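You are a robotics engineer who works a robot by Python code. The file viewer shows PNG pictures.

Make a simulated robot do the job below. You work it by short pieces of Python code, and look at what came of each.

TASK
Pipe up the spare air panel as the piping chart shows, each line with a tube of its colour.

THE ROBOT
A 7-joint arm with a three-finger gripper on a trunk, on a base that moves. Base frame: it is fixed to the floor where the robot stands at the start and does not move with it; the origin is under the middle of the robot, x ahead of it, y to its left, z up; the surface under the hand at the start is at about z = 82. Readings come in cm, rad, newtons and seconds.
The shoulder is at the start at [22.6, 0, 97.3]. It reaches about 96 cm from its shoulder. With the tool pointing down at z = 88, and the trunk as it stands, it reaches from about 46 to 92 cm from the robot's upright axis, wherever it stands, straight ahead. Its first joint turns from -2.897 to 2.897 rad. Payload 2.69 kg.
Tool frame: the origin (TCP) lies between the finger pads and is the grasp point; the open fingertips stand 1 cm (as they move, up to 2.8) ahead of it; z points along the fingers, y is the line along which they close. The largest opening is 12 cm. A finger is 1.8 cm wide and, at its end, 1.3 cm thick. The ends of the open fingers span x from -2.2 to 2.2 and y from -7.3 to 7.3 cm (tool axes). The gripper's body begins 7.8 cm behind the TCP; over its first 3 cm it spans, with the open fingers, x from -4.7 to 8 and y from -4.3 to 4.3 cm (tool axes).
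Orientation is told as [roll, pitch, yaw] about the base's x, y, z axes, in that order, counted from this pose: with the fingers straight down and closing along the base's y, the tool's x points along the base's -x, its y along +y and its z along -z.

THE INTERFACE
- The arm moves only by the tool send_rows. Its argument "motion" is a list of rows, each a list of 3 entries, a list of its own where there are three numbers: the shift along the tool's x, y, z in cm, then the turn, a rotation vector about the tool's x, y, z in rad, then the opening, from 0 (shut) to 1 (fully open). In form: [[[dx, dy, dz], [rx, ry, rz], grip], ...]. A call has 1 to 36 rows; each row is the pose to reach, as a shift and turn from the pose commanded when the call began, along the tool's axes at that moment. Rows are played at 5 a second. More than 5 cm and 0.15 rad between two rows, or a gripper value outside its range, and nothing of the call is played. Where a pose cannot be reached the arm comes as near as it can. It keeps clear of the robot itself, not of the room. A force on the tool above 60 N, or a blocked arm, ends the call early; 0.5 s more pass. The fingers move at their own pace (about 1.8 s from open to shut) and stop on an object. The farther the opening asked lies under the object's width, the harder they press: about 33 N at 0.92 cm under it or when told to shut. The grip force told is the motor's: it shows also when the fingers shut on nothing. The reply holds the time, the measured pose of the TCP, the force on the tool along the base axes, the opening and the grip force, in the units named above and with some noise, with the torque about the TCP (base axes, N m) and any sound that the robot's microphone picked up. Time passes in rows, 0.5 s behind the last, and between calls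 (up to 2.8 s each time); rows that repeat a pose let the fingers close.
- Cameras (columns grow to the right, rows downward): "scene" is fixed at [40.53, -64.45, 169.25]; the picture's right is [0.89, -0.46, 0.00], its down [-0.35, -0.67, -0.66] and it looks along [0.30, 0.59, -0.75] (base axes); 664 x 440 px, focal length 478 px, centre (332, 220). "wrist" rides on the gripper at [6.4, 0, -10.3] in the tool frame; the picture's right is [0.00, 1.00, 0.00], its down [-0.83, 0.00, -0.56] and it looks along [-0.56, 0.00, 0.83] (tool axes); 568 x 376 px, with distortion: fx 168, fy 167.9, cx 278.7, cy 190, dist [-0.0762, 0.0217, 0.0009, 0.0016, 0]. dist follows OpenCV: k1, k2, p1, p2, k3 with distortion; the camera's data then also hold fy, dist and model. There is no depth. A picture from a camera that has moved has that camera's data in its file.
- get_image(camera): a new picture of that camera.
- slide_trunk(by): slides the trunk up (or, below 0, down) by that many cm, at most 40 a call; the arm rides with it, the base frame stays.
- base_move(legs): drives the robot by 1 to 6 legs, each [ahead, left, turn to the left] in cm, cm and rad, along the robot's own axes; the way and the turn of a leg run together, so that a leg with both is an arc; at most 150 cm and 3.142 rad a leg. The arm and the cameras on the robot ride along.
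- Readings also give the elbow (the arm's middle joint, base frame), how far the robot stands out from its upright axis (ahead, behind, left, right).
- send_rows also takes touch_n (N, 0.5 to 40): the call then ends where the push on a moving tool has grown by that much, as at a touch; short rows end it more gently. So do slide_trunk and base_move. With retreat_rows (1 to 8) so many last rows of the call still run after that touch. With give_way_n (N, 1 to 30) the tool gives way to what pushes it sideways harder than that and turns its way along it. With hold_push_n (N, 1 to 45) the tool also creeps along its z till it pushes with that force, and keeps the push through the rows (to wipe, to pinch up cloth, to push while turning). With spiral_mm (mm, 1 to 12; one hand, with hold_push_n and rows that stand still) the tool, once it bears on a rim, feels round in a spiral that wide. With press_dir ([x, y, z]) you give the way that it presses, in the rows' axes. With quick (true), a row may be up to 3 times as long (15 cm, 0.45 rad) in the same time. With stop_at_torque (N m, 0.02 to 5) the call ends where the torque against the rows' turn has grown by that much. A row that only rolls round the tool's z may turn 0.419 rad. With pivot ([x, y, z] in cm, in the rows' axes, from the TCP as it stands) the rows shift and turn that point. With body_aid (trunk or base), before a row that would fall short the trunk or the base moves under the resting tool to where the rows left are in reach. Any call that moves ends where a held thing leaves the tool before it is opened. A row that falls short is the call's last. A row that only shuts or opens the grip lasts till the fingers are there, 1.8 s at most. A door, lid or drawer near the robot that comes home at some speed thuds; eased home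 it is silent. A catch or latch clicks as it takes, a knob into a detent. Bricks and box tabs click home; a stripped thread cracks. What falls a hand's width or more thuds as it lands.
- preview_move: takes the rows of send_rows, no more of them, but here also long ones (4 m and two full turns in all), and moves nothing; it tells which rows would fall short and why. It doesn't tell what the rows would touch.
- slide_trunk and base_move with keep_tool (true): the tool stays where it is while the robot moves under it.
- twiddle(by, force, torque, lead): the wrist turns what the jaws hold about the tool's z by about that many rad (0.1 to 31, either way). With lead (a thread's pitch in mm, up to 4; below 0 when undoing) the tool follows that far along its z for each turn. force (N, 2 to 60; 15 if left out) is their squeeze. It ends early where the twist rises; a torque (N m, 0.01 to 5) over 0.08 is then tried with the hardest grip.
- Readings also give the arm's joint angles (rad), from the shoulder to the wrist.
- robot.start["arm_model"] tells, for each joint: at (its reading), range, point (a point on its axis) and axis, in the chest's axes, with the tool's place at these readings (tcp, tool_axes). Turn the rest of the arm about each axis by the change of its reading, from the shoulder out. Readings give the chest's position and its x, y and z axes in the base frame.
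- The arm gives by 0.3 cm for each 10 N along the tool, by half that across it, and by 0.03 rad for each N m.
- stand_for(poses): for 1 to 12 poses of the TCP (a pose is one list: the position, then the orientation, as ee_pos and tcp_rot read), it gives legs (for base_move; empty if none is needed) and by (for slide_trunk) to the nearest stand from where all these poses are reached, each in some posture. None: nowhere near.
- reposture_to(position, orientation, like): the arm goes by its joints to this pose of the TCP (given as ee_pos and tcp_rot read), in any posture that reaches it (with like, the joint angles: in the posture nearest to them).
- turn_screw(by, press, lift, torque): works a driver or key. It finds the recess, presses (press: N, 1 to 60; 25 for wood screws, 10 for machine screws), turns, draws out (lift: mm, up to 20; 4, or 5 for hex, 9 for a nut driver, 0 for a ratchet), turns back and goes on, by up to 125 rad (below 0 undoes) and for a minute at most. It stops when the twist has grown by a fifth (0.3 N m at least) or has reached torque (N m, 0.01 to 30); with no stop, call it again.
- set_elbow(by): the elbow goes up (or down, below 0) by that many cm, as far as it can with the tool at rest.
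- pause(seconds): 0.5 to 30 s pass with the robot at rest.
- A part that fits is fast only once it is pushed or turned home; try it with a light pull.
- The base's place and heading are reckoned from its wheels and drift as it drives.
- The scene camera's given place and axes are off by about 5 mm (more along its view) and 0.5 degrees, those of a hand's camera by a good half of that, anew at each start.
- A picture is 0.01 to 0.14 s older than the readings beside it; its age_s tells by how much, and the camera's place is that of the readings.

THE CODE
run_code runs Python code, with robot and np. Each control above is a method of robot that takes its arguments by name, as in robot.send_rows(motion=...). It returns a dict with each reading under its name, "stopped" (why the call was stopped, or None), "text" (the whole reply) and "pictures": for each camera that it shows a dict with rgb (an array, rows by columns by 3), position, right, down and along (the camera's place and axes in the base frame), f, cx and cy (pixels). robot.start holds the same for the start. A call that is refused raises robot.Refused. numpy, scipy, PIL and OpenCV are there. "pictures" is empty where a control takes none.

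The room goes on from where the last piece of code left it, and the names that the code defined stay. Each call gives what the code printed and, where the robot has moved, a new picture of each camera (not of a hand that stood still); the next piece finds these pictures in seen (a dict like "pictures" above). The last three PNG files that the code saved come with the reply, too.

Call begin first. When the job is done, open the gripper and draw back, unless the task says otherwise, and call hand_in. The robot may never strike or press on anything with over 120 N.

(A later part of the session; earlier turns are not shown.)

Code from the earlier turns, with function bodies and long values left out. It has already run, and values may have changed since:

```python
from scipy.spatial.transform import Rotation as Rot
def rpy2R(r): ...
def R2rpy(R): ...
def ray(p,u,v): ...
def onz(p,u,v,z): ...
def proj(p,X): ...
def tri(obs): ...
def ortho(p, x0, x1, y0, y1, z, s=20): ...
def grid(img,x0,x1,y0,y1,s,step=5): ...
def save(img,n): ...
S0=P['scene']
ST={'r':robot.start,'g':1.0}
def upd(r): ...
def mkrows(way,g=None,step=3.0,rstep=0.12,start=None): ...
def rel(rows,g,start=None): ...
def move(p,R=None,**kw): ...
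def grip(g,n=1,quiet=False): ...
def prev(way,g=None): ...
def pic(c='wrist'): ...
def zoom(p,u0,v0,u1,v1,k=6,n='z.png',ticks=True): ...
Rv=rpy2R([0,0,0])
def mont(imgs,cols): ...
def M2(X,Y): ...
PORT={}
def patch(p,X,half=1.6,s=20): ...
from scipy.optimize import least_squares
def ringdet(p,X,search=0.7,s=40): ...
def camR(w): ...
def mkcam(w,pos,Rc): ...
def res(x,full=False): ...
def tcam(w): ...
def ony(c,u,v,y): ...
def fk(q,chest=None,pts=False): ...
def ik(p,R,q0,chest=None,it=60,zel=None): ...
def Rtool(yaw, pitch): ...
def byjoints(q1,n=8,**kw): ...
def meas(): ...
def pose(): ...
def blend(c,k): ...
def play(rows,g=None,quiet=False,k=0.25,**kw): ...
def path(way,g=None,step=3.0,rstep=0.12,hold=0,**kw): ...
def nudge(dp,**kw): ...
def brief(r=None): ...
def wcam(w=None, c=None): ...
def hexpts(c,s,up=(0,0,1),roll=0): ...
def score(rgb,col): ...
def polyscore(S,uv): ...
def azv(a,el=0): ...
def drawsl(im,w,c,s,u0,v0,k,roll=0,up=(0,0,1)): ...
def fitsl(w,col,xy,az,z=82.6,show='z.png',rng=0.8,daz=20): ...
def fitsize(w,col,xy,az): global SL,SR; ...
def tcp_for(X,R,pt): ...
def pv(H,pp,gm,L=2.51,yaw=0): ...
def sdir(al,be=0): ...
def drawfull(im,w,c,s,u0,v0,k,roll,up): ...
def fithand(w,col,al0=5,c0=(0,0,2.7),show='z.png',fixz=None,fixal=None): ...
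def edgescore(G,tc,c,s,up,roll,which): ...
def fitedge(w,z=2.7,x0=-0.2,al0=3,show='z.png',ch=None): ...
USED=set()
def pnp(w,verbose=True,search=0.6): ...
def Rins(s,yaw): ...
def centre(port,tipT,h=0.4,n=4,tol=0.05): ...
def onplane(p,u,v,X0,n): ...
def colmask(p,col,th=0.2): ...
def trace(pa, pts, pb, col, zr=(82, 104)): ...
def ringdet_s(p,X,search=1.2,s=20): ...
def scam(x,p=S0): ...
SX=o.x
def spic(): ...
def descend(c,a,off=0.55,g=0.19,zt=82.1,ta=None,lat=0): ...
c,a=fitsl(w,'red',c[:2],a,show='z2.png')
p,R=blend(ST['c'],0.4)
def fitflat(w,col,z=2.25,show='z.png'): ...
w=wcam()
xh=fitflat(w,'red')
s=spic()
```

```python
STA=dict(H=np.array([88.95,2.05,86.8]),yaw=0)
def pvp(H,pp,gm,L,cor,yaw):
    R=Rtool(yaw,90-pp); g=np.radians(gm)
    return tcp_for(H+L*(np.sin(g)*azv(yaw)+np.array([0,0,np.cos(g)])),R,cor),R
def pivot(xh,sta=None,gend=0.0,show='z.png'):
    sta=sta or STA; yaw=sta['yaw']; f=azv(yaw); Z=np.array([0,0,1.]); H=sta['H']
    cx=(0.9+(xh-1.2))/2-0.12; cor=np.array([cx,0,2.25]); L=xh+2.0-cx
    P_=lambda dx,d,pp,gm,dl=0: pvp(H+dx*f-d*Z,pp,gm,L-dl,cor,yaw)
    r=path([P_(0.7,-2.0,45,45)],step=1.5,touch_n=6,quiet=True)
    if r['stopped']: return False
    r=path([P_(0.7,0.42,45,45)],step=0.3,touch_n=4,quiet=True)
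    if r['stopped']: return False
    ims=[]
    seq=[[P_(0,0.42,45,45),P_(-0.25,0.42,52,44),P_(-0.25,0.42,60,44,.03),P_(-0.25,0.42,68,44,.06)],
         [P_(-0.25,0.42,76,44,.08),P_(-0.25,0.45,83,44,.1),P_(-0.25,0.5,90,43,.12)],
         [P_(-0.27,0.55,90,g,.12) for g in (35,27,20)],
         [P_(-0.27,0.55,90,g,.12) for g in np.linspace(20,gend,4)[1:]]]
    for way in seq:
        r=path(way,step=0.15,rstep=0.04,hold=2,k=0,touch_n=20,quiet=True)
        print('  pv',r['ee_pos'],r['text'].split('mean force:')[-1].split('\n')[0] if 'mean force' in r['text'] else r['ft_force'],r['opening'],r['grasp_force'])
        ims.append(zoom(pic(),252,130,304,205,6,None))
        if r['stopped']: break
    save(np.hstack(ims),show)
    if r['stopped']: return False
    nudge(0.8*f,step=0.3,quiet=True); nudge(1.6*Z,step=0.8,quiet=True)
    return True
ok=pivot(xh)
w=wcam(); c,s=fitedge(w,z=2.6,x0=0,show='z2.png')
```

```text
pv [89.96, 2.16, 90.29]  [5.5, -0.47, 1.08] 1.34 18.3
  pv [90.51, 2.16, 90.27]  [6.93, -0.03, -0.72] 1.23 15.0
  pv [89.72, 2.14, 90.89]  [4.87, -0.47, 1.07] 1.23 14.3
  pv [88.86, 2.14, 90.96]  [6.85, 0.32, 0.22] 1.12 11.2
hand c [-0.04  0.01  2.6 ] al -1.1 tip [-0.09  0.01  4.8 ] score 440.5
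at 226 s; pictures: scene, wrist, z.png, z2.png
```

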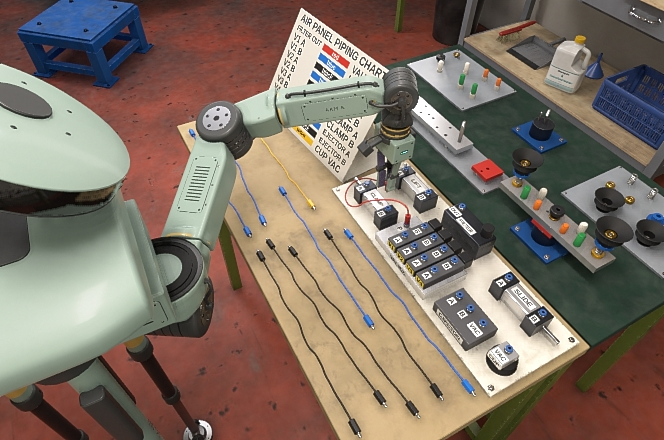

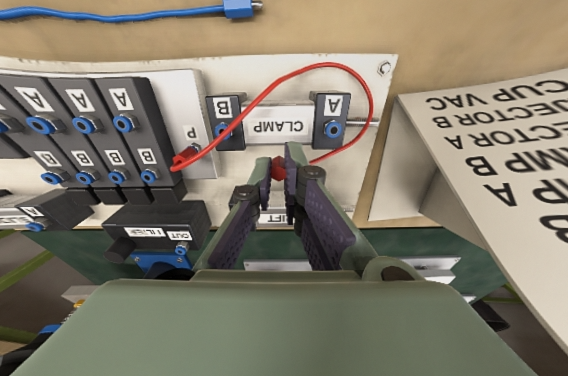

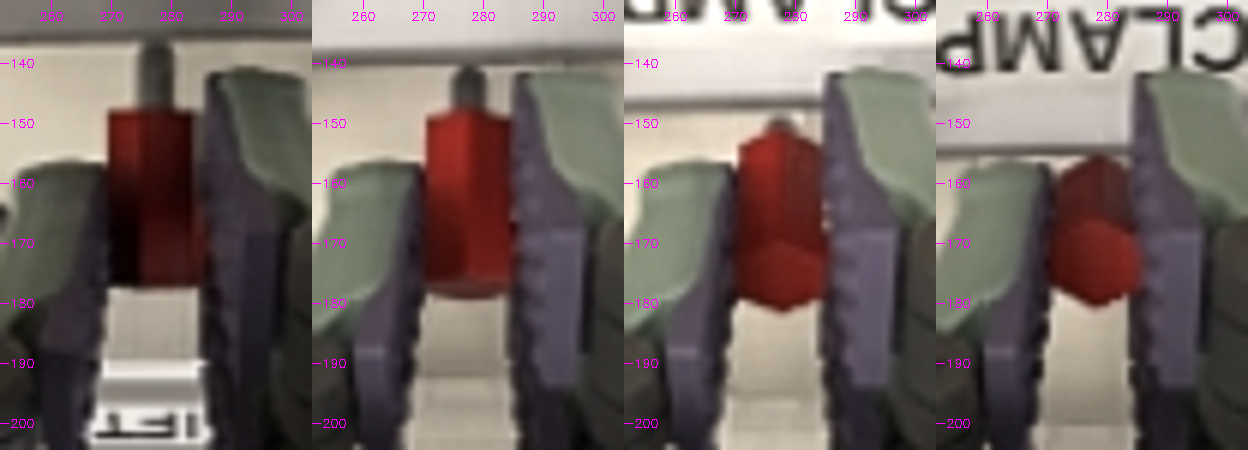

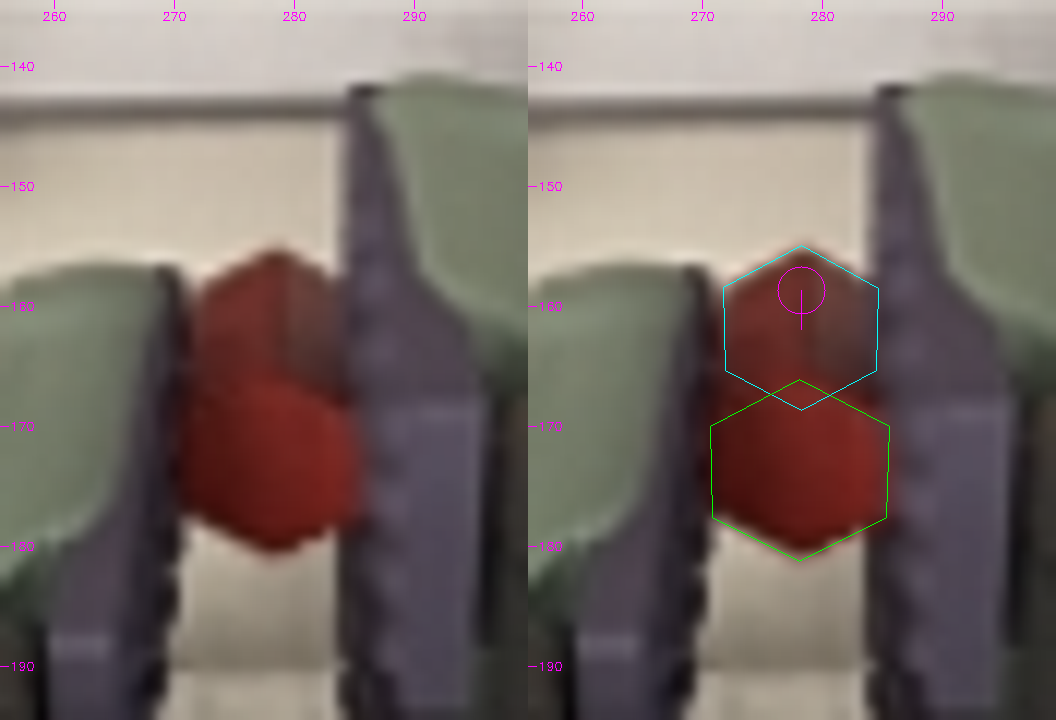

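```python
r=nudge((0,0,8),step=1.5,touch_n=5)
w=wcam(); zoom(w,228,110,348,230,7,'z.png')
s_=spic(); u,v=proj(s_,pose()[0])[0]; zoom(s_,u-60,v-40,u+50,v+70,9,'z2.png')
```

```text
t 229.9 pos [89.43, 1.99, 100.45] rot [-0.002, 0.003, 0.004] F [-0.1, -0.1, 0.0] T [0.0, -0.02, -0.02] open 1.12 gf 10.6 q [-1.0, 1.97, 1.32, 1.32, -1.92, -1.89, -0.44]
at 230 s; pictures: scene, wrist, z.png, z2.png
```

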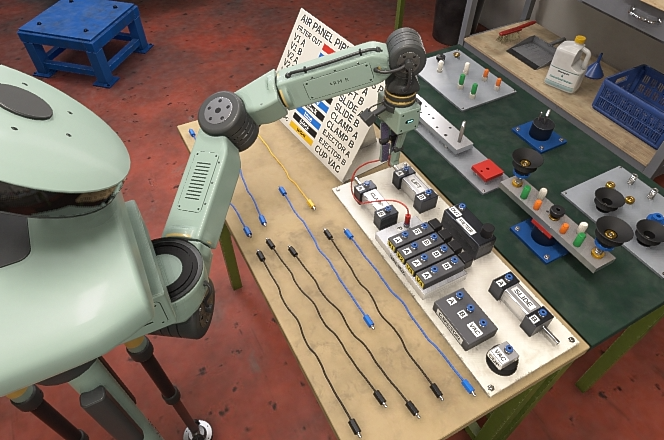

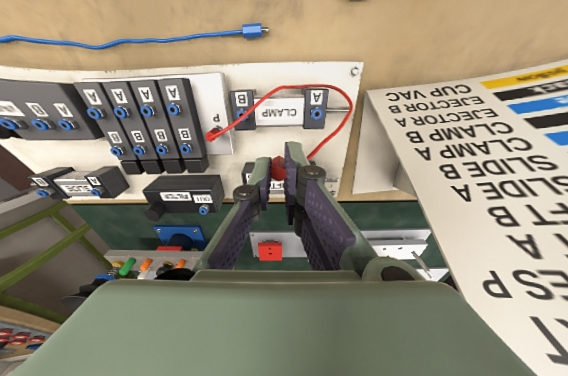

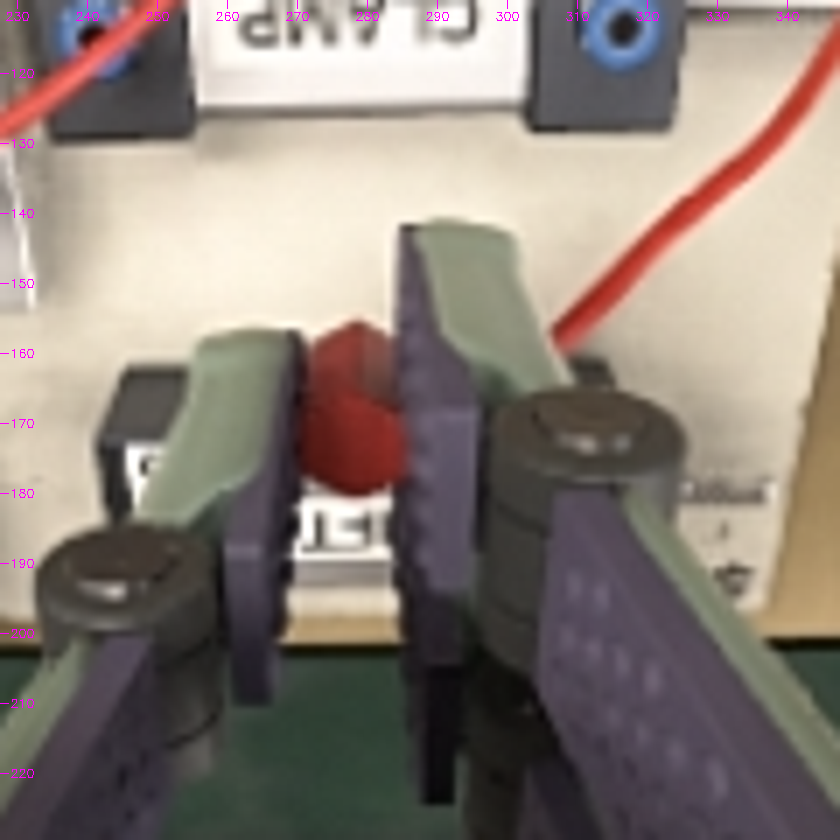

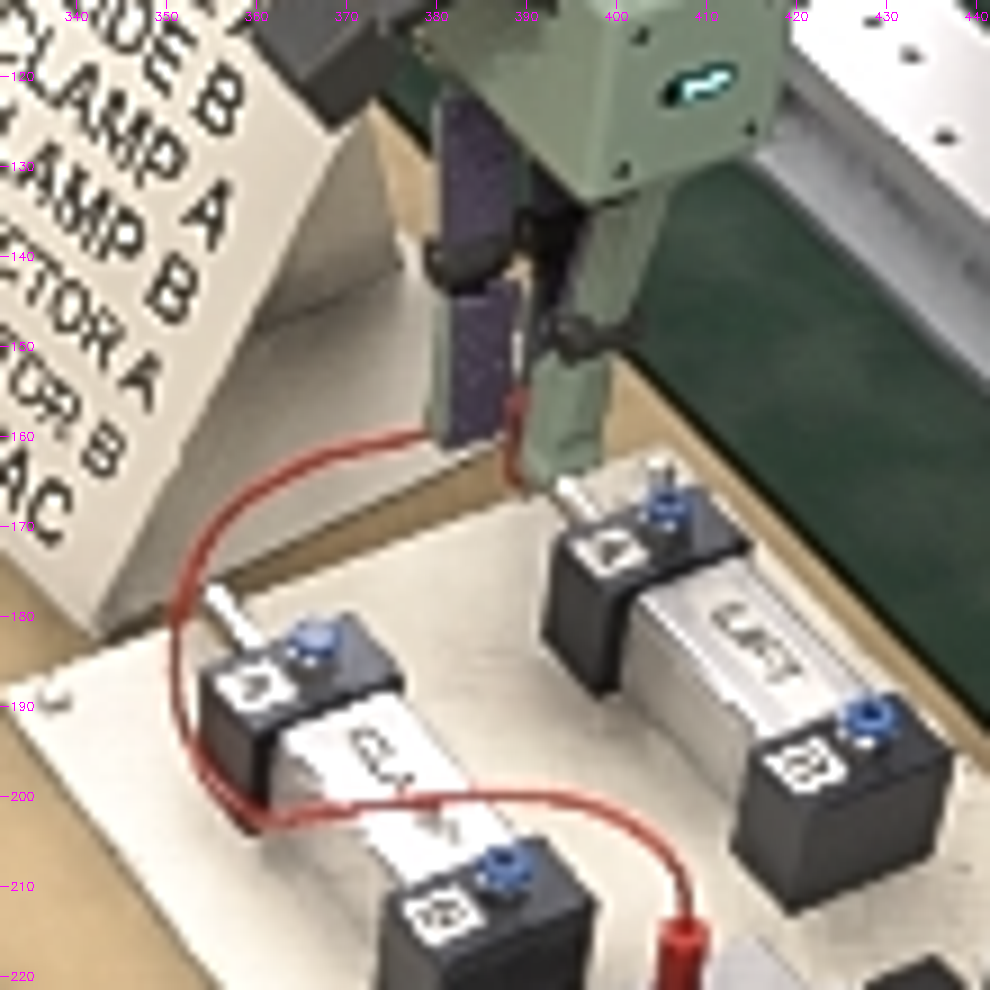

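```python
grip(0,2,quiet=True)
r=upd(robot.slide_trunk(by=5.5)); ST['c']=meas(); brief(); print(r['elbow'],r['trunk travel left (down, up)'])
w=wcam(); c,s=fitedge(w,z=2.6,x0=0,show=None)
r=path([((94,-4,106),Rv),((100,-10,101),Rv)],step=1.5,touch_n=5)
s_=spic(); zoom(s_,320,110,500,270,6,'z2.png')
```

```text
t 232.0 pos [89.48, 2.07, 105.86] rot [-0.002, 0.003, 0.004] F [0.8, -0.3, -0.1] T [0.03, -0.03, -0.01] open 1.12 gf 29.9 q [-1.0, 1.99, 1.34, 1.32, -1.94, -1.88, -0.43]
[57.42, 13.06, 117.4] [-59.9, 1.4]
hand c [-0.04  0.01  2.6 ] al -1.2 tip [-0.09  0.01  4.8 ] score 383.0
t 239.3 pos [99.95, -10.1, 100.97] rot [0.002, -0.007, -0.004] F [0.6, -0.2, 0.2] T [-0.01, 0.03, 0.04] open 1.12 gf 29.7 q [-0.56, 1.92, 1.5, 0.97, -1.82, -1.82, -0.46]
at 239 s; pictures: scene, wrist, z2.png
```

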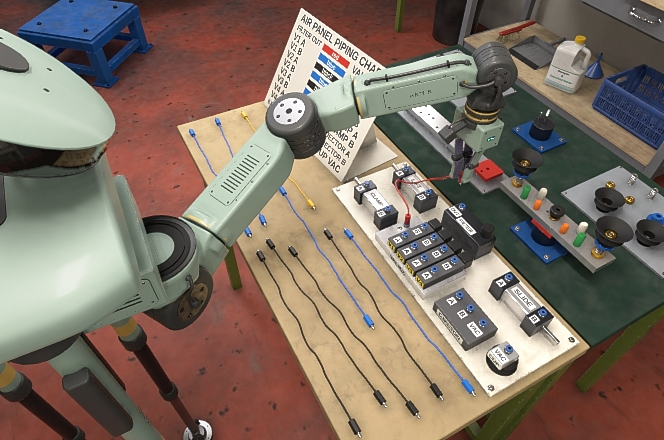

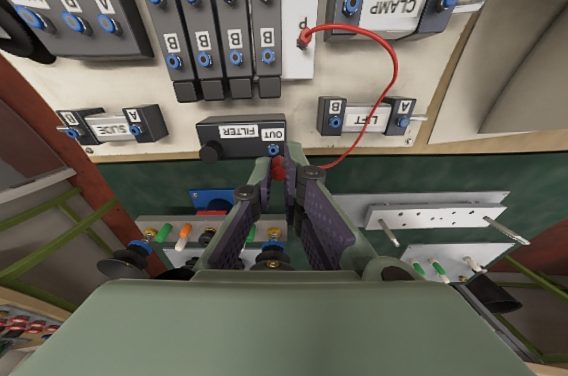

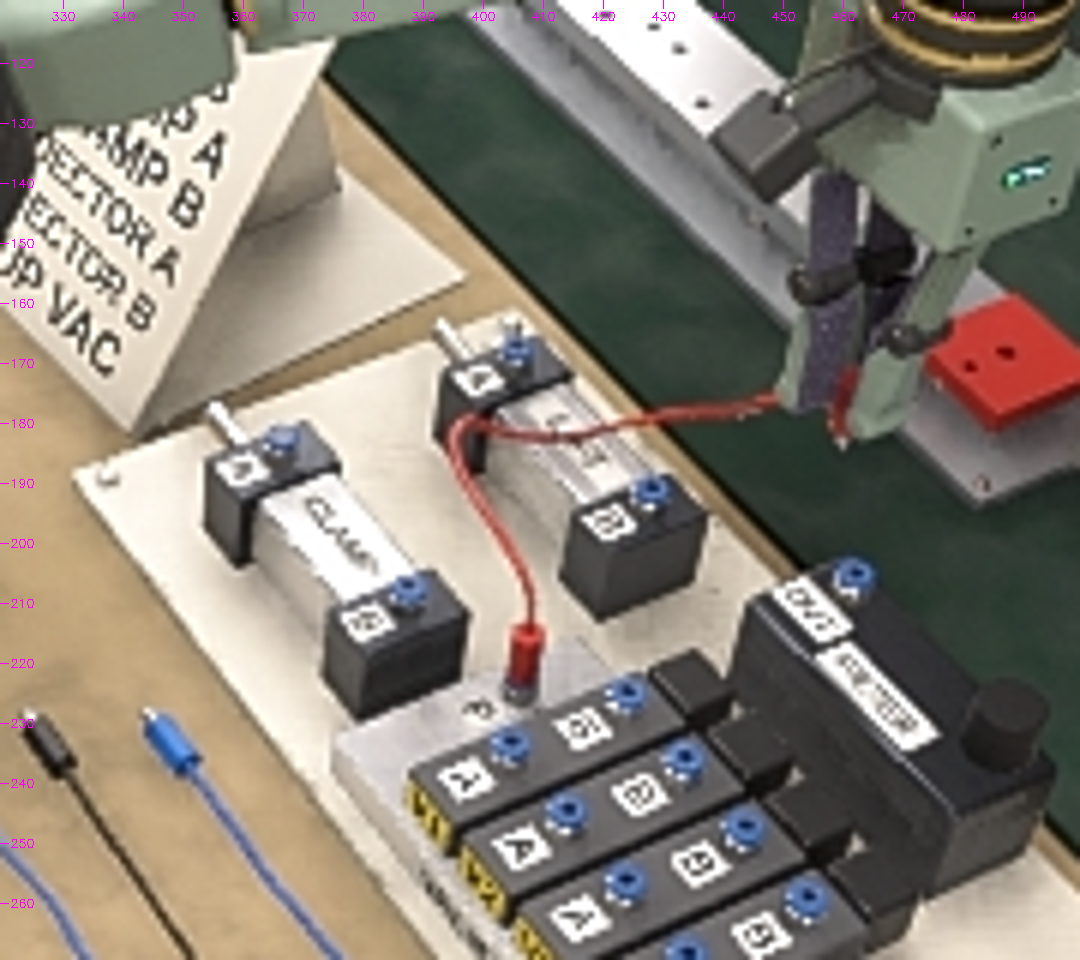

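```python
def mf(r):
    if 'mean force' in r['text']: return np.array(eval(r['text'].split('mean force:')[-1].split('\n')[0]))
    return np.array(r['ft_force'])
def heard(r): return [l for l in r['text'].split('\n') if 'heard' in l]
def depth(port,tipT):
    w=pic(); p,R1=pnp(w,False); return (p+R1@tipT-PORT[port]).round(2)
def approach(port,tipT,s,yaw=0,h0=3.5):
    R=Rins(s,yaw)
    r=path([(tcp_for(PORT[port]+[0,0,h0],R,tipT),R)],step=1.5,touch_n=5,quiet=True)
    if r['stopped']: return False
    r=path([(tcp_for(PORT[port]+[0,0,0.9],R,tipT),R)],step=0.6,touch_n=3.5,quiet=True)
    return not r['stopped']
def centre(port,tipT,h=0.4,n=5,tol=0.06):
    for i in range(n):
        w=pic(); p,R1=pnp(w,i==0); e=p+R1@tipT-PORT[port]; print('  tip-port',e.round(2))
        if np.hypot(*e[:2])<tol and abs(e[2]-h)<0.25: break
        if i<n-1: nudge((np.array([0,0,h])-e)*[0.75,0.75,0.9],quiet=True,step=0.5)
    return e
def push(port,tipT):
    r=nudge((0,0,-1.5),step=0.1,touch_n=5,quiet=2); snap=heard(r)
    e=depth(port,tipT); print('  first resistance',e,r['ft_force'],snap)
    if e[2]>-0.3: return False
    for i in range(12):
        r=nudge((0,0,-0.2),step=0.1,hold=2,quiet=True); F=mf(r); e=depth(port,tipT); snap+=heard(r)
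        print('  push',F,e,heard(r))
        if snap and F[2]>14: break
        if F[2]>24: break
    # unload, then a light pull
    nudge((0,0,F[2]*0.04),step=0.15,quiet=True)
    for i in range(5):
        r=nudge((0,0,0.15),step=0.08,hold=2,quiet=True); F=mf(r); e2=depth(port,tipT); print('  pull',F,e2,heard(r))
        if F[2]<-5 or e2[2]-e[2]>0.3: break
    ok=F[2]<-5 and e2[2]-e[2]<0.15
    nudge((0,0,F[2]*0.035),step=0.15,quiet=True)
    print('  snap',snap,'holds',ok)
    return bool(ok and snap)
def release(port,back=(-2,0,7),op=1.9):
    USED.add(port); grip(op/12,2,quiet=True)
    r=nudge((0,0,2.5),step=0.8,touch_n=5,quiet=True)
    if not r['stopped']: r=nudge(back,step=1.5,touch_n=5,quiet=True)
    return not r['stopped']
tipT=c+2.2*s
if approach('FILTER OUT',tipT,s):
    centre('FILTER OUT',tipT)
    zoom(pic(),228,110,328,210,7,'z.png')
    ok=push('FILTER OUT',tipT)
```

```text
pnp n 8 dp [-0.02 -0.02  0.02] dr [ 0.0024 -0.0015 -0.0015] res 0.43
  tip-port [ 0.1  -0.03  1.01]
  tip-port [-0.07  0.04  0.53]
  tip-port [-0.07  0.05  0.4 ]
  tip-port [ 0.02 -0.02  0.38]
  first resistance [ 0.04 -0.05 -0.45] [1.4, -0.5, 0.7] []
  push [ 1.34 -0.66  4.  ] [ 0.04 -0.05 -0.45] []
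  push [ 2.71 -1.14  5.1 ] [ 0.04 -0.05 -0.52] []
  push [ 1.2  -1.18  8.38] [ 0.05 -0.05 -0.62] []
  push [ 1.59 -0.72 10.09] [ 0.05 -0.05 -0.68] []
  push [ 3.53 -1.06  8.99] [ 0.05 -0.05 -0.94] []
  push [ 4.11 -0.44  8.8 ] [ 0.05 -0.06 -1.13] ['heard: snap']
FELL SHORT
t 254.8 pos [101.69, -10.83, 93.52] rot [-0.002, 0.018, -0.006] F [1.2, 0.0, 12.8] T [-0.06, -0.06, -0.02] open 1.05 gf 29.1 q [-0.52, 1.79, 1.53, 0.96, -1.74, -1.74, -0.46]
   > mean force: [1.42, -0.32, 12.39]
  push [ 1.42 -0.32 12.39] [ 0.05 -0.05 -1.14] []
  push [ 1.88  0.09 16.23] [ 0.05 -0.06 -1.14] []
  pull [ 3.05 -0.62  1.27] [ 0.06 -0.05 -1.14] []
  pull [ 2.77 -1.11 -2.18] [ 0.05 -0.06 -1.14] []
FELL SHORT
t 259.8 pos [101.7, -10.82, 93.52] rot [0.0, 0.02, -0.005] F [2.5, -2.1, -3.9] T [-0.05, -0.12, 0.0] open 1.05 gf 29.4 q [-0.52, 1.79, 1.52, 0.96, -1.74, -1.75, -0.46]
   > mean force: [2.32, -1.33, -4.17]
  pull [ 2.32 -1.33 -4.17] [ 0.05 -0.06 -1.13] []
  pull [ 2.17 -1.41 -5.79] [ 0.05 -0.06 -1.13] []
  snap ['heard: snap'] holds True
at 261 s; pictures: scene, wrist, z.png
```

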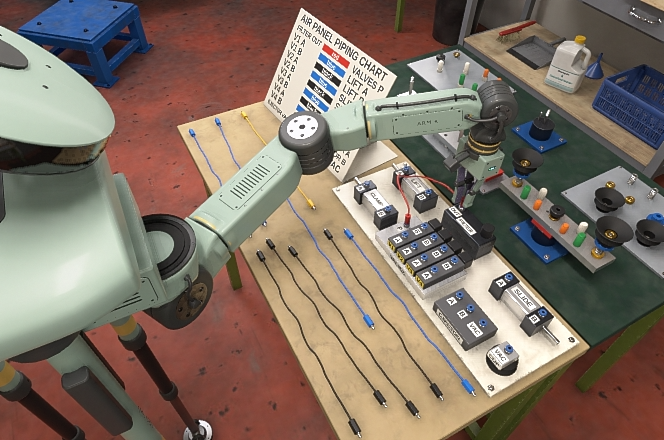

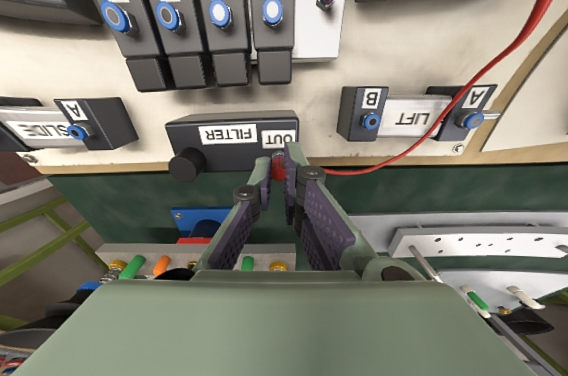

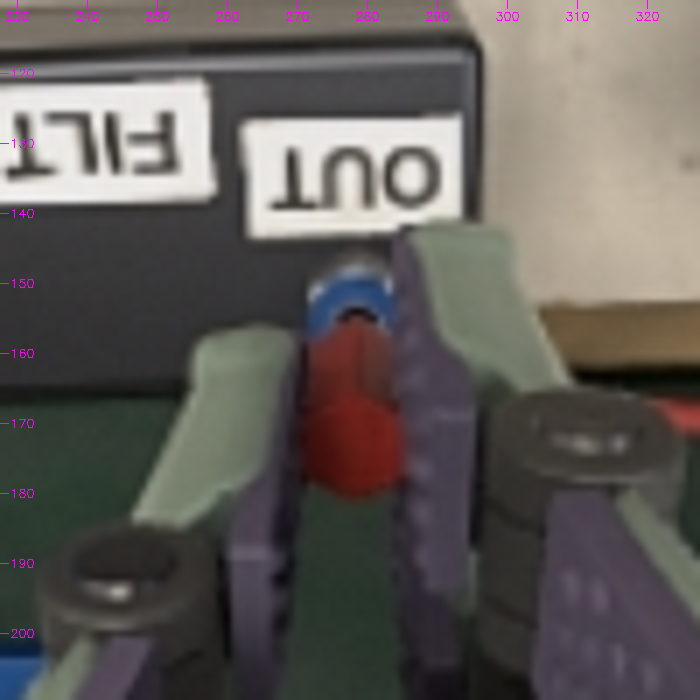

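```python
def play(rows,g=None,quiet=False,k=0.25,**kw):
    g=ST['g'] if g is None else g; rows=list(rows)
    while rows:
        p0,Rr=pose(); n=0
        while n<min(36,len(rows)) and (n==0 or Rot.from_matrix(Rr.T@rows[n][1]).magnitude()<2.0): n+=1
        ch,rows=rows[:n],rows[n:]
        r=upd(robot.send_rows(motion=rel(ch,g),**kw)); ST['g']=g
        far=np.linalg.norm(np.array(r['ee_pos'])-ch[-1][0])>(0.9 if k else 1.8) or Rot.from_matrix(meas()[1].T@ch[-1][1]).magnitude()>0.06
        if r['stopped'] or far or kw.get('hold_push_n') or kw.get('give_way_n'):
            ST['c']=meas()
            if far and not r['stopped'] and not kw.get('hold_push_n'): print('OFF THE COMMANDED POSE'); quiet=False; r['stopped']='off'
            if r['stopped']: break
        else: ST['c']=blend(ch[-1],k)
    if heard(r) and quiet: print('   ',heard(r))
    if not quiet or (r['stopped'] and quiet!=2): brief(r)
    return r
ST['c']=meas()
release('FILTER OUT',back=(0,-2,6))
path([((90,-12,104),Rv),((82,-8,102),Rv)],g=1.0)
s_=spic(); zoom(s_,320,130,520,290,6,'z2.png')
```

```text
t 268.9 pos [81.79, -8.2, 101.99] rot [-0.002, -0.001, 0.003] F [-0.8, -0.8, -0.7] T [0.01, 0.02, 0.01] open 12.02 gf 0.0 q [-1.06, 1.9, 1.23, 1.78, -1.98, -1.82, -0.84]
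at 269 s; pictures: scene, wrist, z2.png
```

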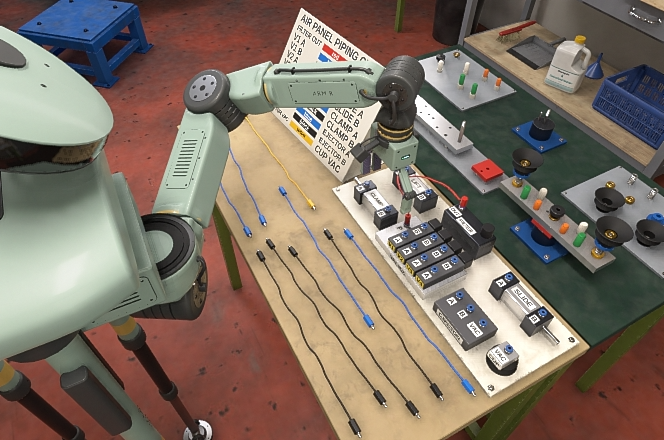

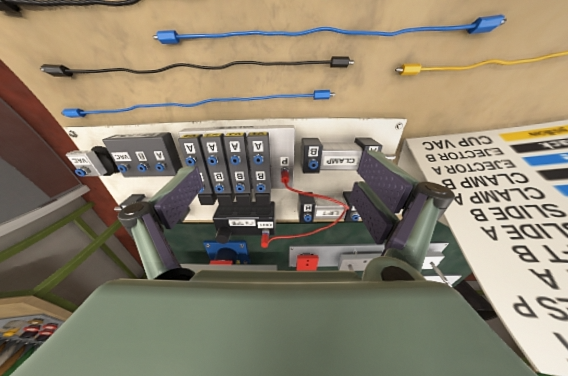

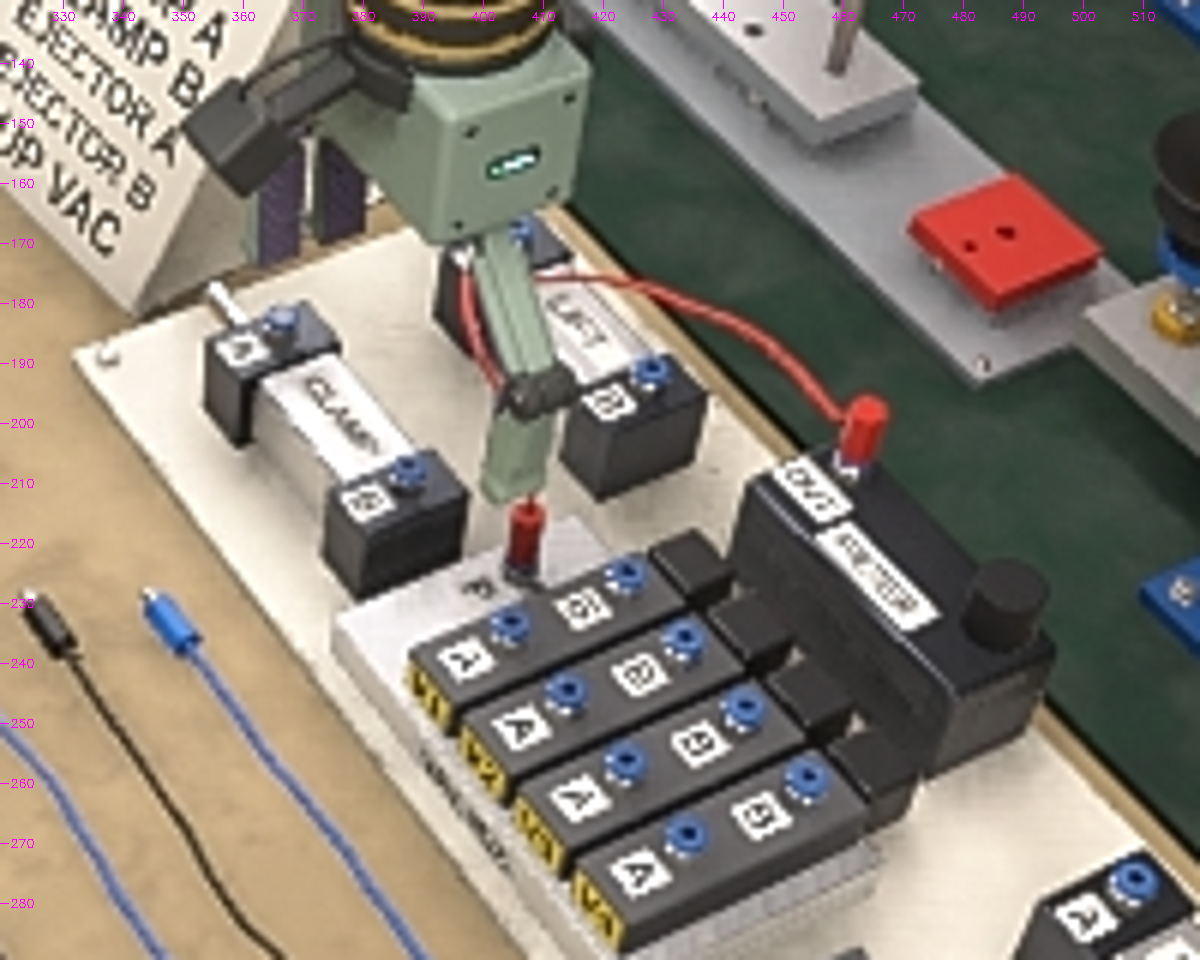

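```python
move((76,-10,102),Rv,quiet=True)
r=upd(robot.base_move(legs=[[2,-6,0]])); ST['c']=meas(); print(r['robot x, y, heading'],r['stopped'])
def register(pts):
    global SX
    D=[];Pm=[];Rr=[]
    for p in pts:
        move(p,Rv,g=1.0,quiet=True); w=pic(); pp,RR=pnp(w,search=0.9); pm,Rm=blend(ST['c'],0.7)
        D.append(pp);Pm.append(pm);Rr.append(Rot.from_matrix(Rm@RR.T).as_rotvec())
    D=np.array(D);Pm=np.array(Pm); Rr=np.array(Rr); c0=D.mean(0)
    o=least_squares(lambda x:np.concatenate([((Rot.from_euler('z',x[3]).apply(D-c0)+c0+x[:3]-Pm)/0.08).ravel(),(Rr[:,2]-x[3])/0.004]),np.zeros(4))
    print('shift',o.x.round(3),'res',(o.fun[:3*len(pts)]*0.08).std().round(3))
    Rz=Rot.from_euler('z',o.x[3]); T=lambda X:Rz.apply(X-c0)+c0+o.x[:3]
    for k in PORT: PORT[k]=T(PORT[k])
    STA['H']=T(STA['H'])
    SX=np.concatenate([T(S0['position']+SX[:3])-S0['position'],(Rz*Rot.from_rotvec(SX[3:])).as_rotvec()])
register([(84,-2,101),(88,-14,101),(86,-24,99),(92,-33,99),(85,-38,98),(84,-18,99)])
print(STA)
```

```text
[15.84, -18.55, 0.002] None
pnp n 7 dp [-0.    0.12 -0.02] dr [-0.0013  0.0004  0.0023] res 0.09
pnp n 14 dp [0.01 0.05 0.11] dr [0.0002 0.0004 0.0028] res 0.13
pnp n 13 dp [ 0.1   0.08 -0.01] dr [0.0016 0.0005 0.0008] res 0.08
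pnp n 14 dp [-0.   -0.    0.03] dr [ 0.0022  0.0026 -0.0011] res 0.11
pnp n 7 dp [ 0.02  0.03 -0.04] dr [ 0.0008  0.0001 -0.0017] res 0.07
pnp n 10 dp [-0.02  0.11  0.  ] dr [-0.0018  0.0008  0.0017] res 0.08
shift [-0.011 -0.066 -0.015 -0.001] res 0.038
{'H': array([88.95601605,  1.98273115, 86.78486908]), 'yaw': 0}
at 280 s; pictures: scene, wrist
```

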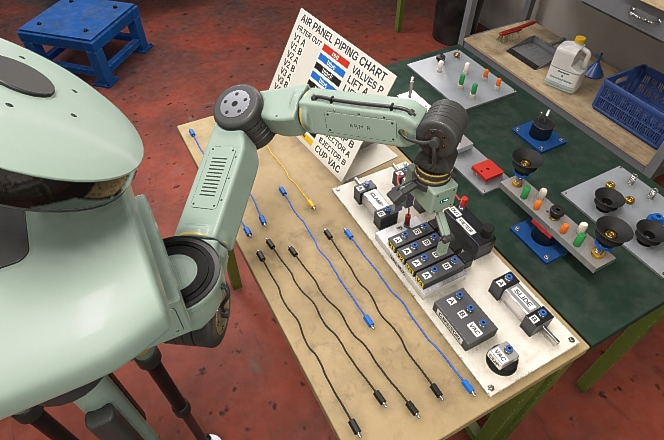

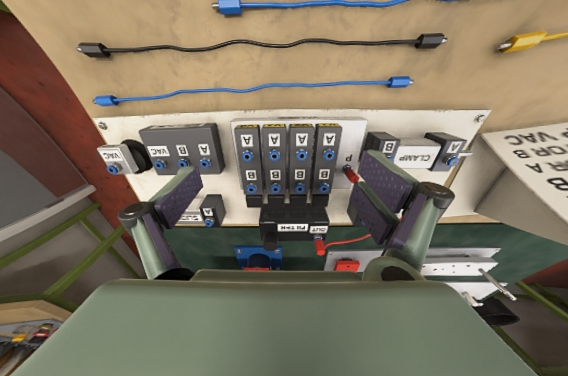

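```python
q0=np.array(ST['r']['joint angles']); print(ST['r']['chest position'],ST['r']['elbow'])
for p in [(73.7,-42,84.9),(79,-44,84.9),(68,-42,84.9),(57,-40,84.9),(70,-24,84.9)]:
    for zel in (100,108,116):
        qq=q0.copy()
        for y in (0,45,90): qq,e=ik(np.array(p),Rtool(y,0),qq,zel=zel)
        print(p,zel,qq.round(2),round(e,3))
prev([((74,-38,98),Rtool(45,0)),((73.7,-42,88),Rtool(90,0)),((73.7,-42,84.9),Rtool(90,0))]);
```

```text
[28.64, -18.42, 102.39] [59.83, 8.09, 115.42]
(73.7, -42, 84.9) 100 [-0.43  1.48  1.35  2.08 -1.6  -1.8  -3.22] 0.0
(73.7, -42, 84.9) 108 [-0.46  1.72  1.49  2.08 -1.74 -1.57 -3.19] 0.0
(73.7, -42, 84.9) 116 [-0.46  1.96  1.64  2.08 -1.89 -1.33 -3.13] 0.0
(79, -44, 84.9) 100 [-0.36  1.48  1.35  1.88 -1.55 -1.81 -3.09] 0.0
(79, -44, 84.9) 108 [-0.39  1.72  1.52  1.88 -1.73 -1.57 -3.07] 0.0
(79, -44, 84.9) 116 [-0.38  1.97  1.71  1.88 -1.92 -1.33 -3.01] 0.0
(68, -42, 84.9) 100 [-0.42  1.48  1.35  2.23 -1.64 -1.8  -3.38] 0.0
(68, -42, 84.9) 108 [-0.46  1.72  1.46  2.23 -1.75 -1.57 -3.35] 0.0
(68, -42, 84.9) 116 [-0.47  1.96  1.58  2.23 -1.88 -1.33 -3.29] 0.0
(57, -40, 84.9) 100 [-0.37  1.48  1.32  2.51 -1.72 -1.79 -3.73] 0.0
(57, -40, 84.9) 108 [-0.42  1.71  1.39  2.51 -1.8  -1.56 -3.68] 0.0
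(57, -40, 84.9) 116 [-0.45  1.95  1.46  2.51 -1.88 -1.33 -3.62] 0.0
(70, -24, 84.9) 100 [-1.01  1.48  1.33  2.41 -1.69 -1.8  -2.98] 0.0
(70, -24, 84.9) 108 [-1.05  1.71  1.42  2.41 -1.77 -1.56 -2.94] 0.0
(70, -24, 84.9) 116 [-1.08  1.95  1.51  2.41 -1.88 -1.33 -2.88] 0.0
would fall short: row 5 (row 5: joint 2, 7 at its end (1 is at the shoulder); short by 2.2 cm and 0.017 rad; another posture of the arm reaches the last pose; with body_aid the robot looks for a place from which the rows are in reach)
at 280 s; pictures: scene, wrist
```

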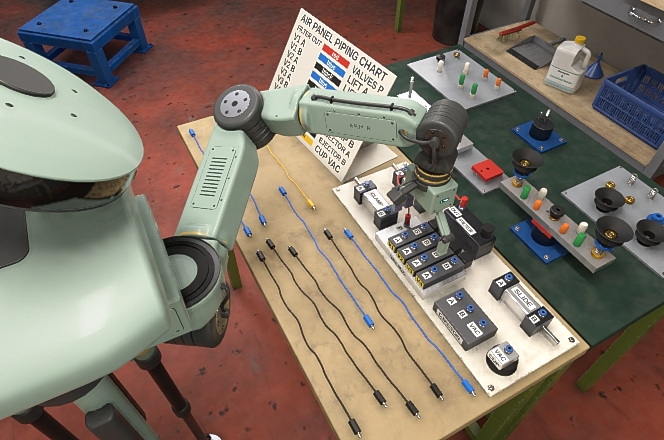

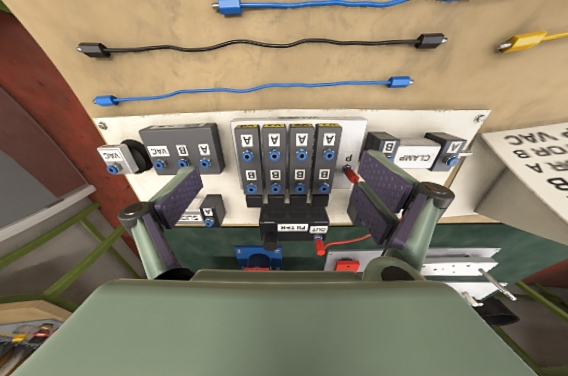

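```python
def hover(xy,az,col,g=0.2,z=88,show='z.png',via=None,**kw):
    R=Rtool(az+180,0); p=np.array([xy[0],xy[1],z])-0.55*azv(az)
    move(p,R,g=g,quiet=True,**kw)
    w=wcam(); return fitsl(w,col,xy,az,show=show)
def turnto(yaw,p=None,**kw):
    # turn the upright tool to this yaw (degrees, not wrapped), by way of the yaws in between
    p0,R=pose(); y0=np.degrees(np.arctan2(-R[1,0],-R[0,0])); p=p0 if p is None else np.array(p,float)
    if y0>140: y0-=360
    n=max(1,int(np.ceil(abs(yaw-y0)/60)))
    return path([(p0+(p-p0)*i/n,Rtool(y0+(yaw-y0)*i/n,0)) for i in range(1,n+1)],rstep=0.14,quiet=True,**kw)
def take(c,a,col,show='z2.png',**kw):
    r=descend(c,a,**kw)
    if abs(r['ee_pos'][2]-84.87)>0.3: print('touch at an odd height'); return None
    nudge((0,0,0.03),quiet=True)
    r=grip(0.7/12,2,quiet=True); print('opening',r['opening'],r['grasp_force'])
    nudge((0,0,2),step=0.7,quiet=True)
    if not 1.1<ST['r']['opening']<1.55: print('odd opening'); zoom(pic(),228,110,328,210,7,show); return None
    return fitflat(wcam(),col,show=show)
move((76,-8,100),Rv,g=0.2,quiet=True)
turnto(-90,(73,0,93))
c,a=hover((72.9,0.5),90,'black')
xh=take(c,a,'black')
nudge((0,0,8),quiet=True)
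s_=spic(); zoom(s_,280,170,400,300,8,'z3.png')
```

```text
sleeve [72.94  0.53 82.6 ] az 91.7 fill 0.8
touch z [73.1, 0.09, 84.82] True [-0.5, 0.1, 0.0]
opening 1.42 19.8
in hand x 0.45 score 495
at 292 s; pictures: scene, wrist, z.png, z2.png, z3.png
```

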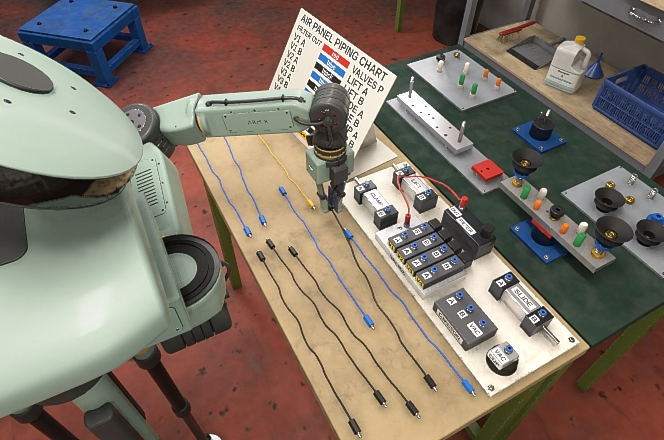

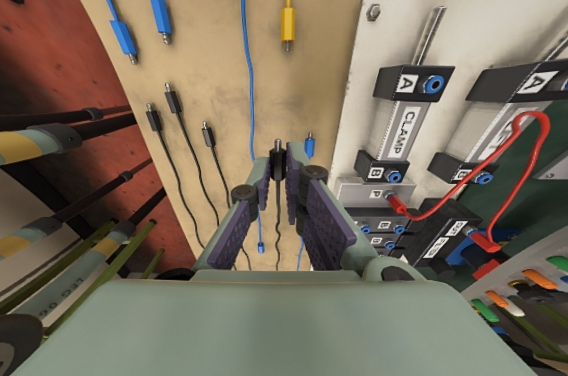

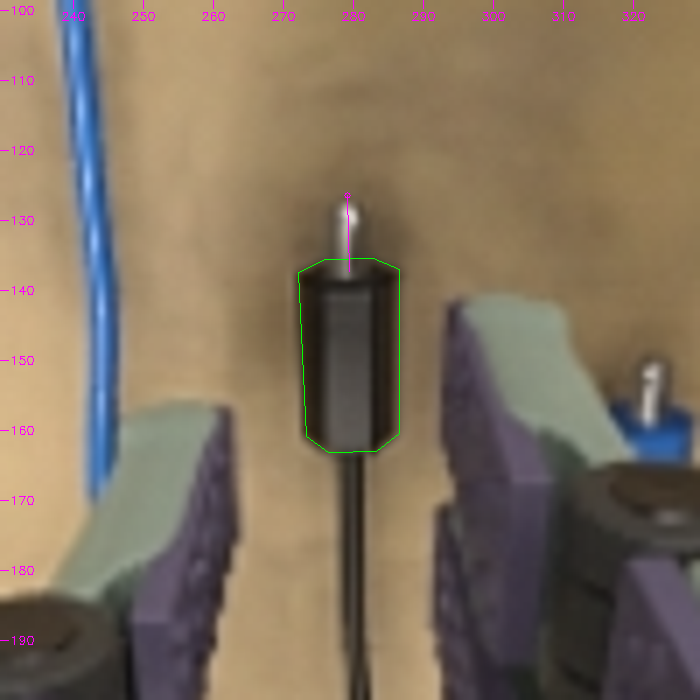

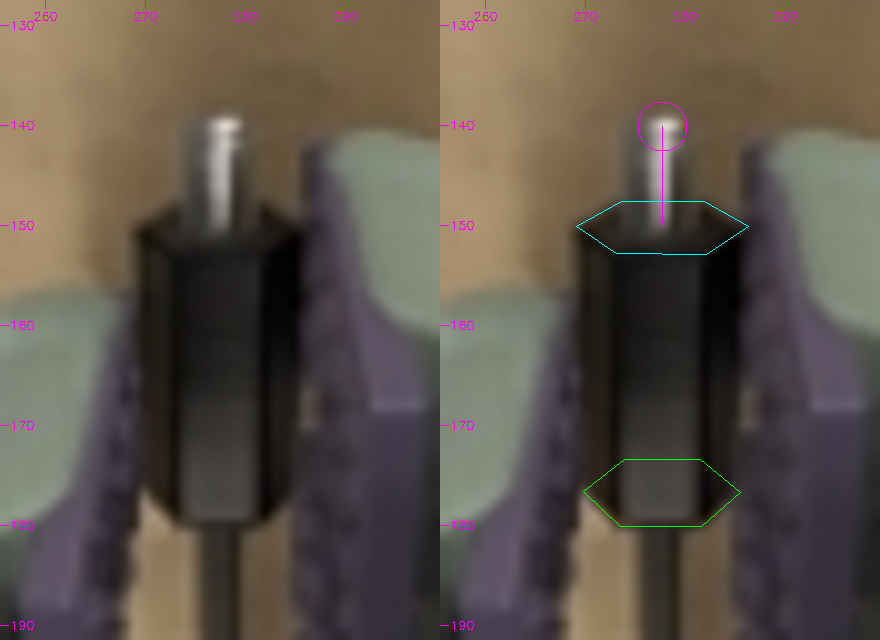

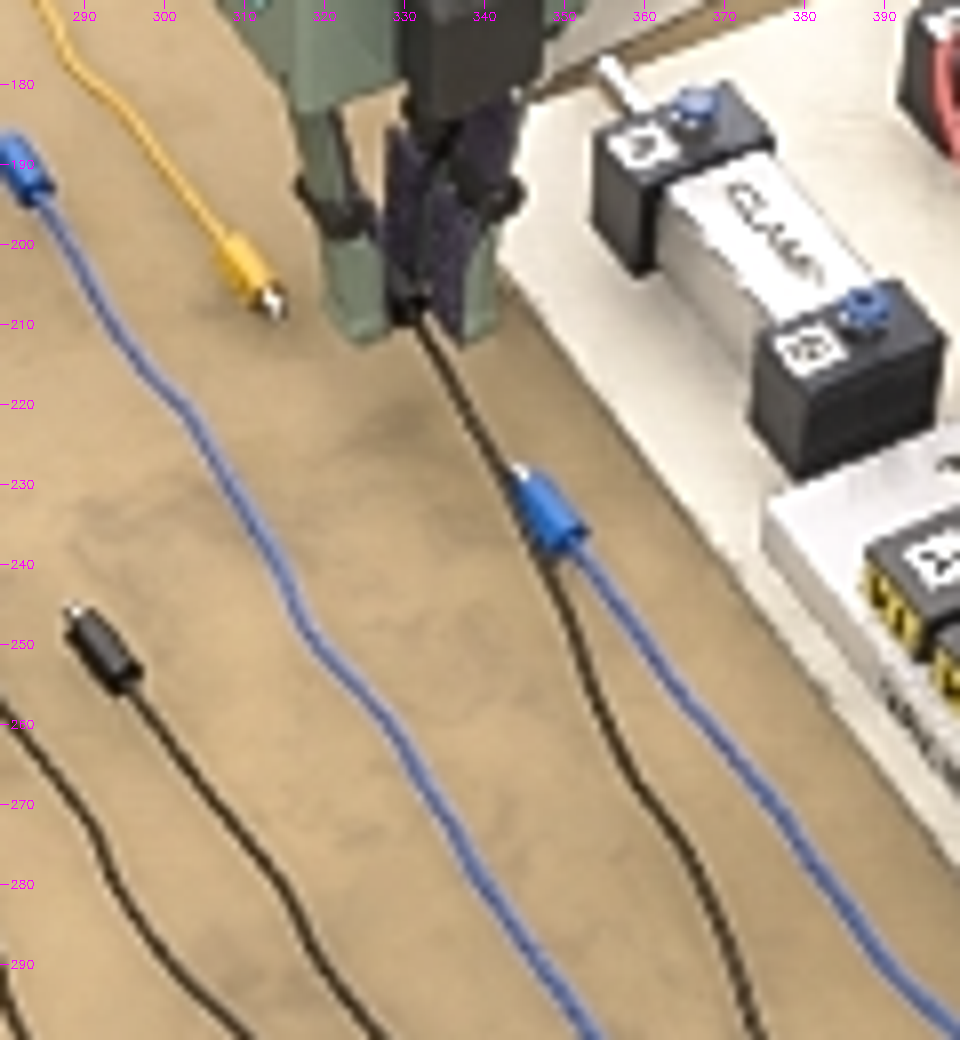

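```python
def tostation(first=None):
    p,R=pose(); y0=np.degrees(np.arctan2(-R[1,0],-R[0,0]))
    way=first or []
    way=way+[((78,1,102),Rtool(y0/2,0)),((83,2,103),Rtool(0,25)),((89.5,2,98),Rtool(0,45))]
    r=path(way,step=2.5,touch_n=8,quiet=True)
    s_=spic(); zoom(s_,300,110,500,300,5,'z3.png'); return not r['stopped']
tostation(); print(ST['r']['elbow'])
```

```text
[41.04, 17.44, 107.62]
at 301 s; pictures: scene, wrist, z3.png
```

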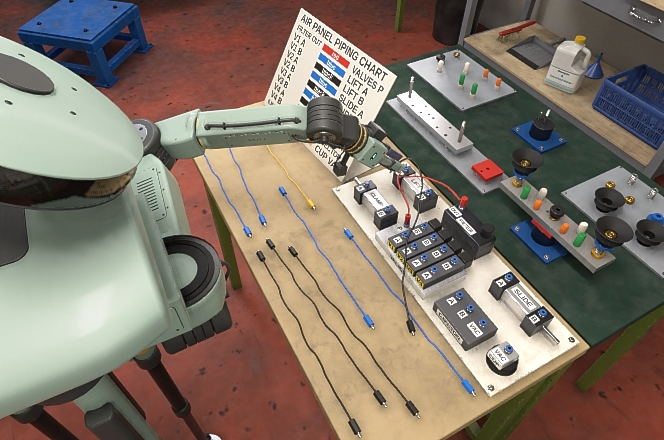

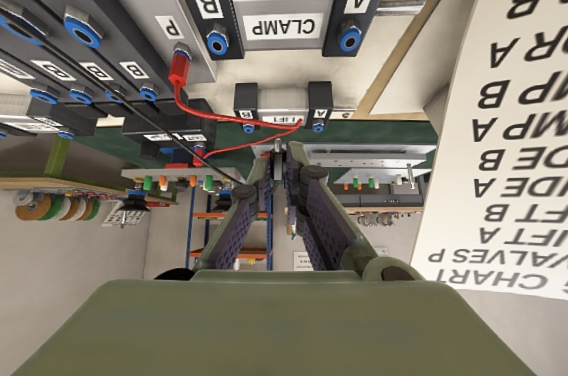

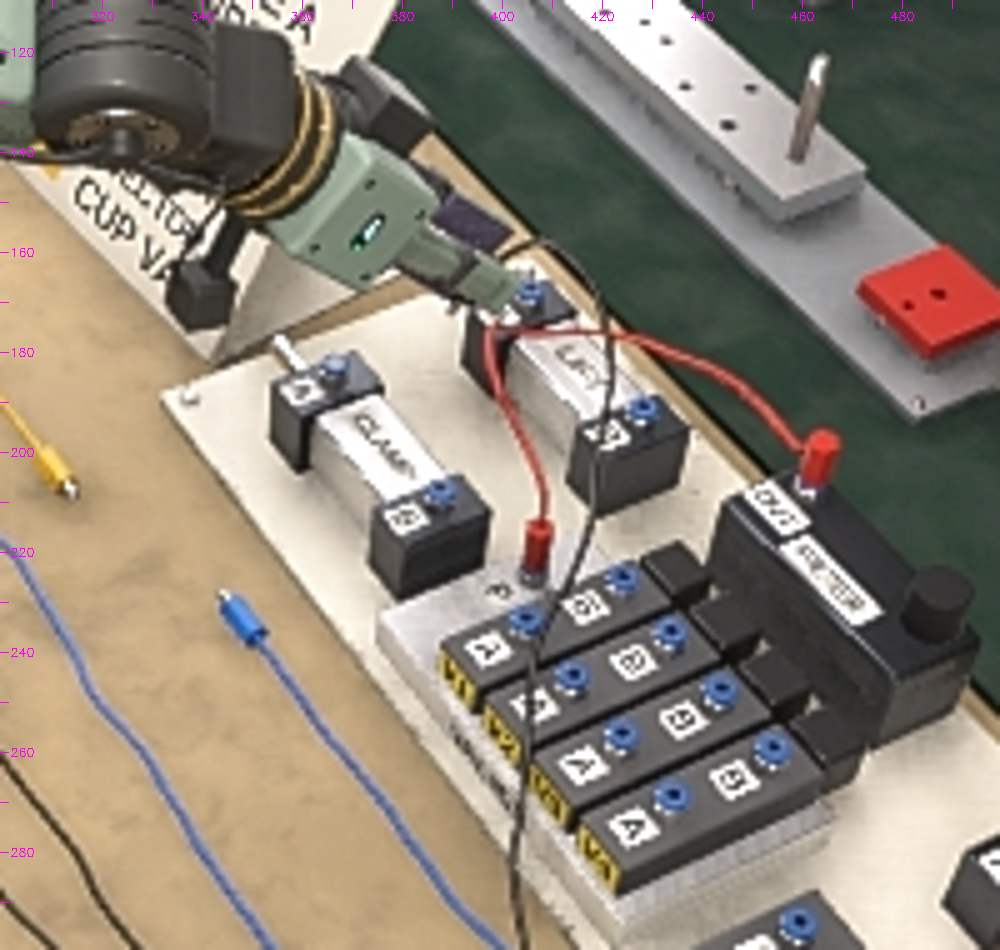

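```python
ok=pivot(xh)
if ok:
    grip(0,2)
    w=wcam(); c,s=fitedge(w,z=2.55,x0=0,show='z2.png')
```

```text
pv [89.72, 1.96, 90.11]  [12.42, -0.57, -1.0] 1.42 20.6
  pv [90.47, 2.1, 90.2]  [9.43, 0.37, 1.41] 1.23 15.1
  pv [89.59, 1.92, 90.8]  [6.32, 0.11, 1.31] 1.23 15.4
  pv [88.85, 2.05, 91.05]  [6.3, -1.28, 1.11] 1.12 12.4
t 320.2 pos [89.35, 2.01, 92.47] rot [-0.001, 0.002, -0.002] F [-0.3, -0.5, -1.0] T [-0.01, -0.01, 0.02] open 1.05 gf 29.8 q [-1.19, 1.82, 1.49, 1.56, -1.82, -1.66, -0.39]
   > mean force: [0.15, 0.09, -0.17]
hand c [-0.11  0.    2.55] al 0.2 tip [-0.1   0.    4.75] score 421.1
at 320 s; pictures: scene, wrist, z.png, z2.png
```

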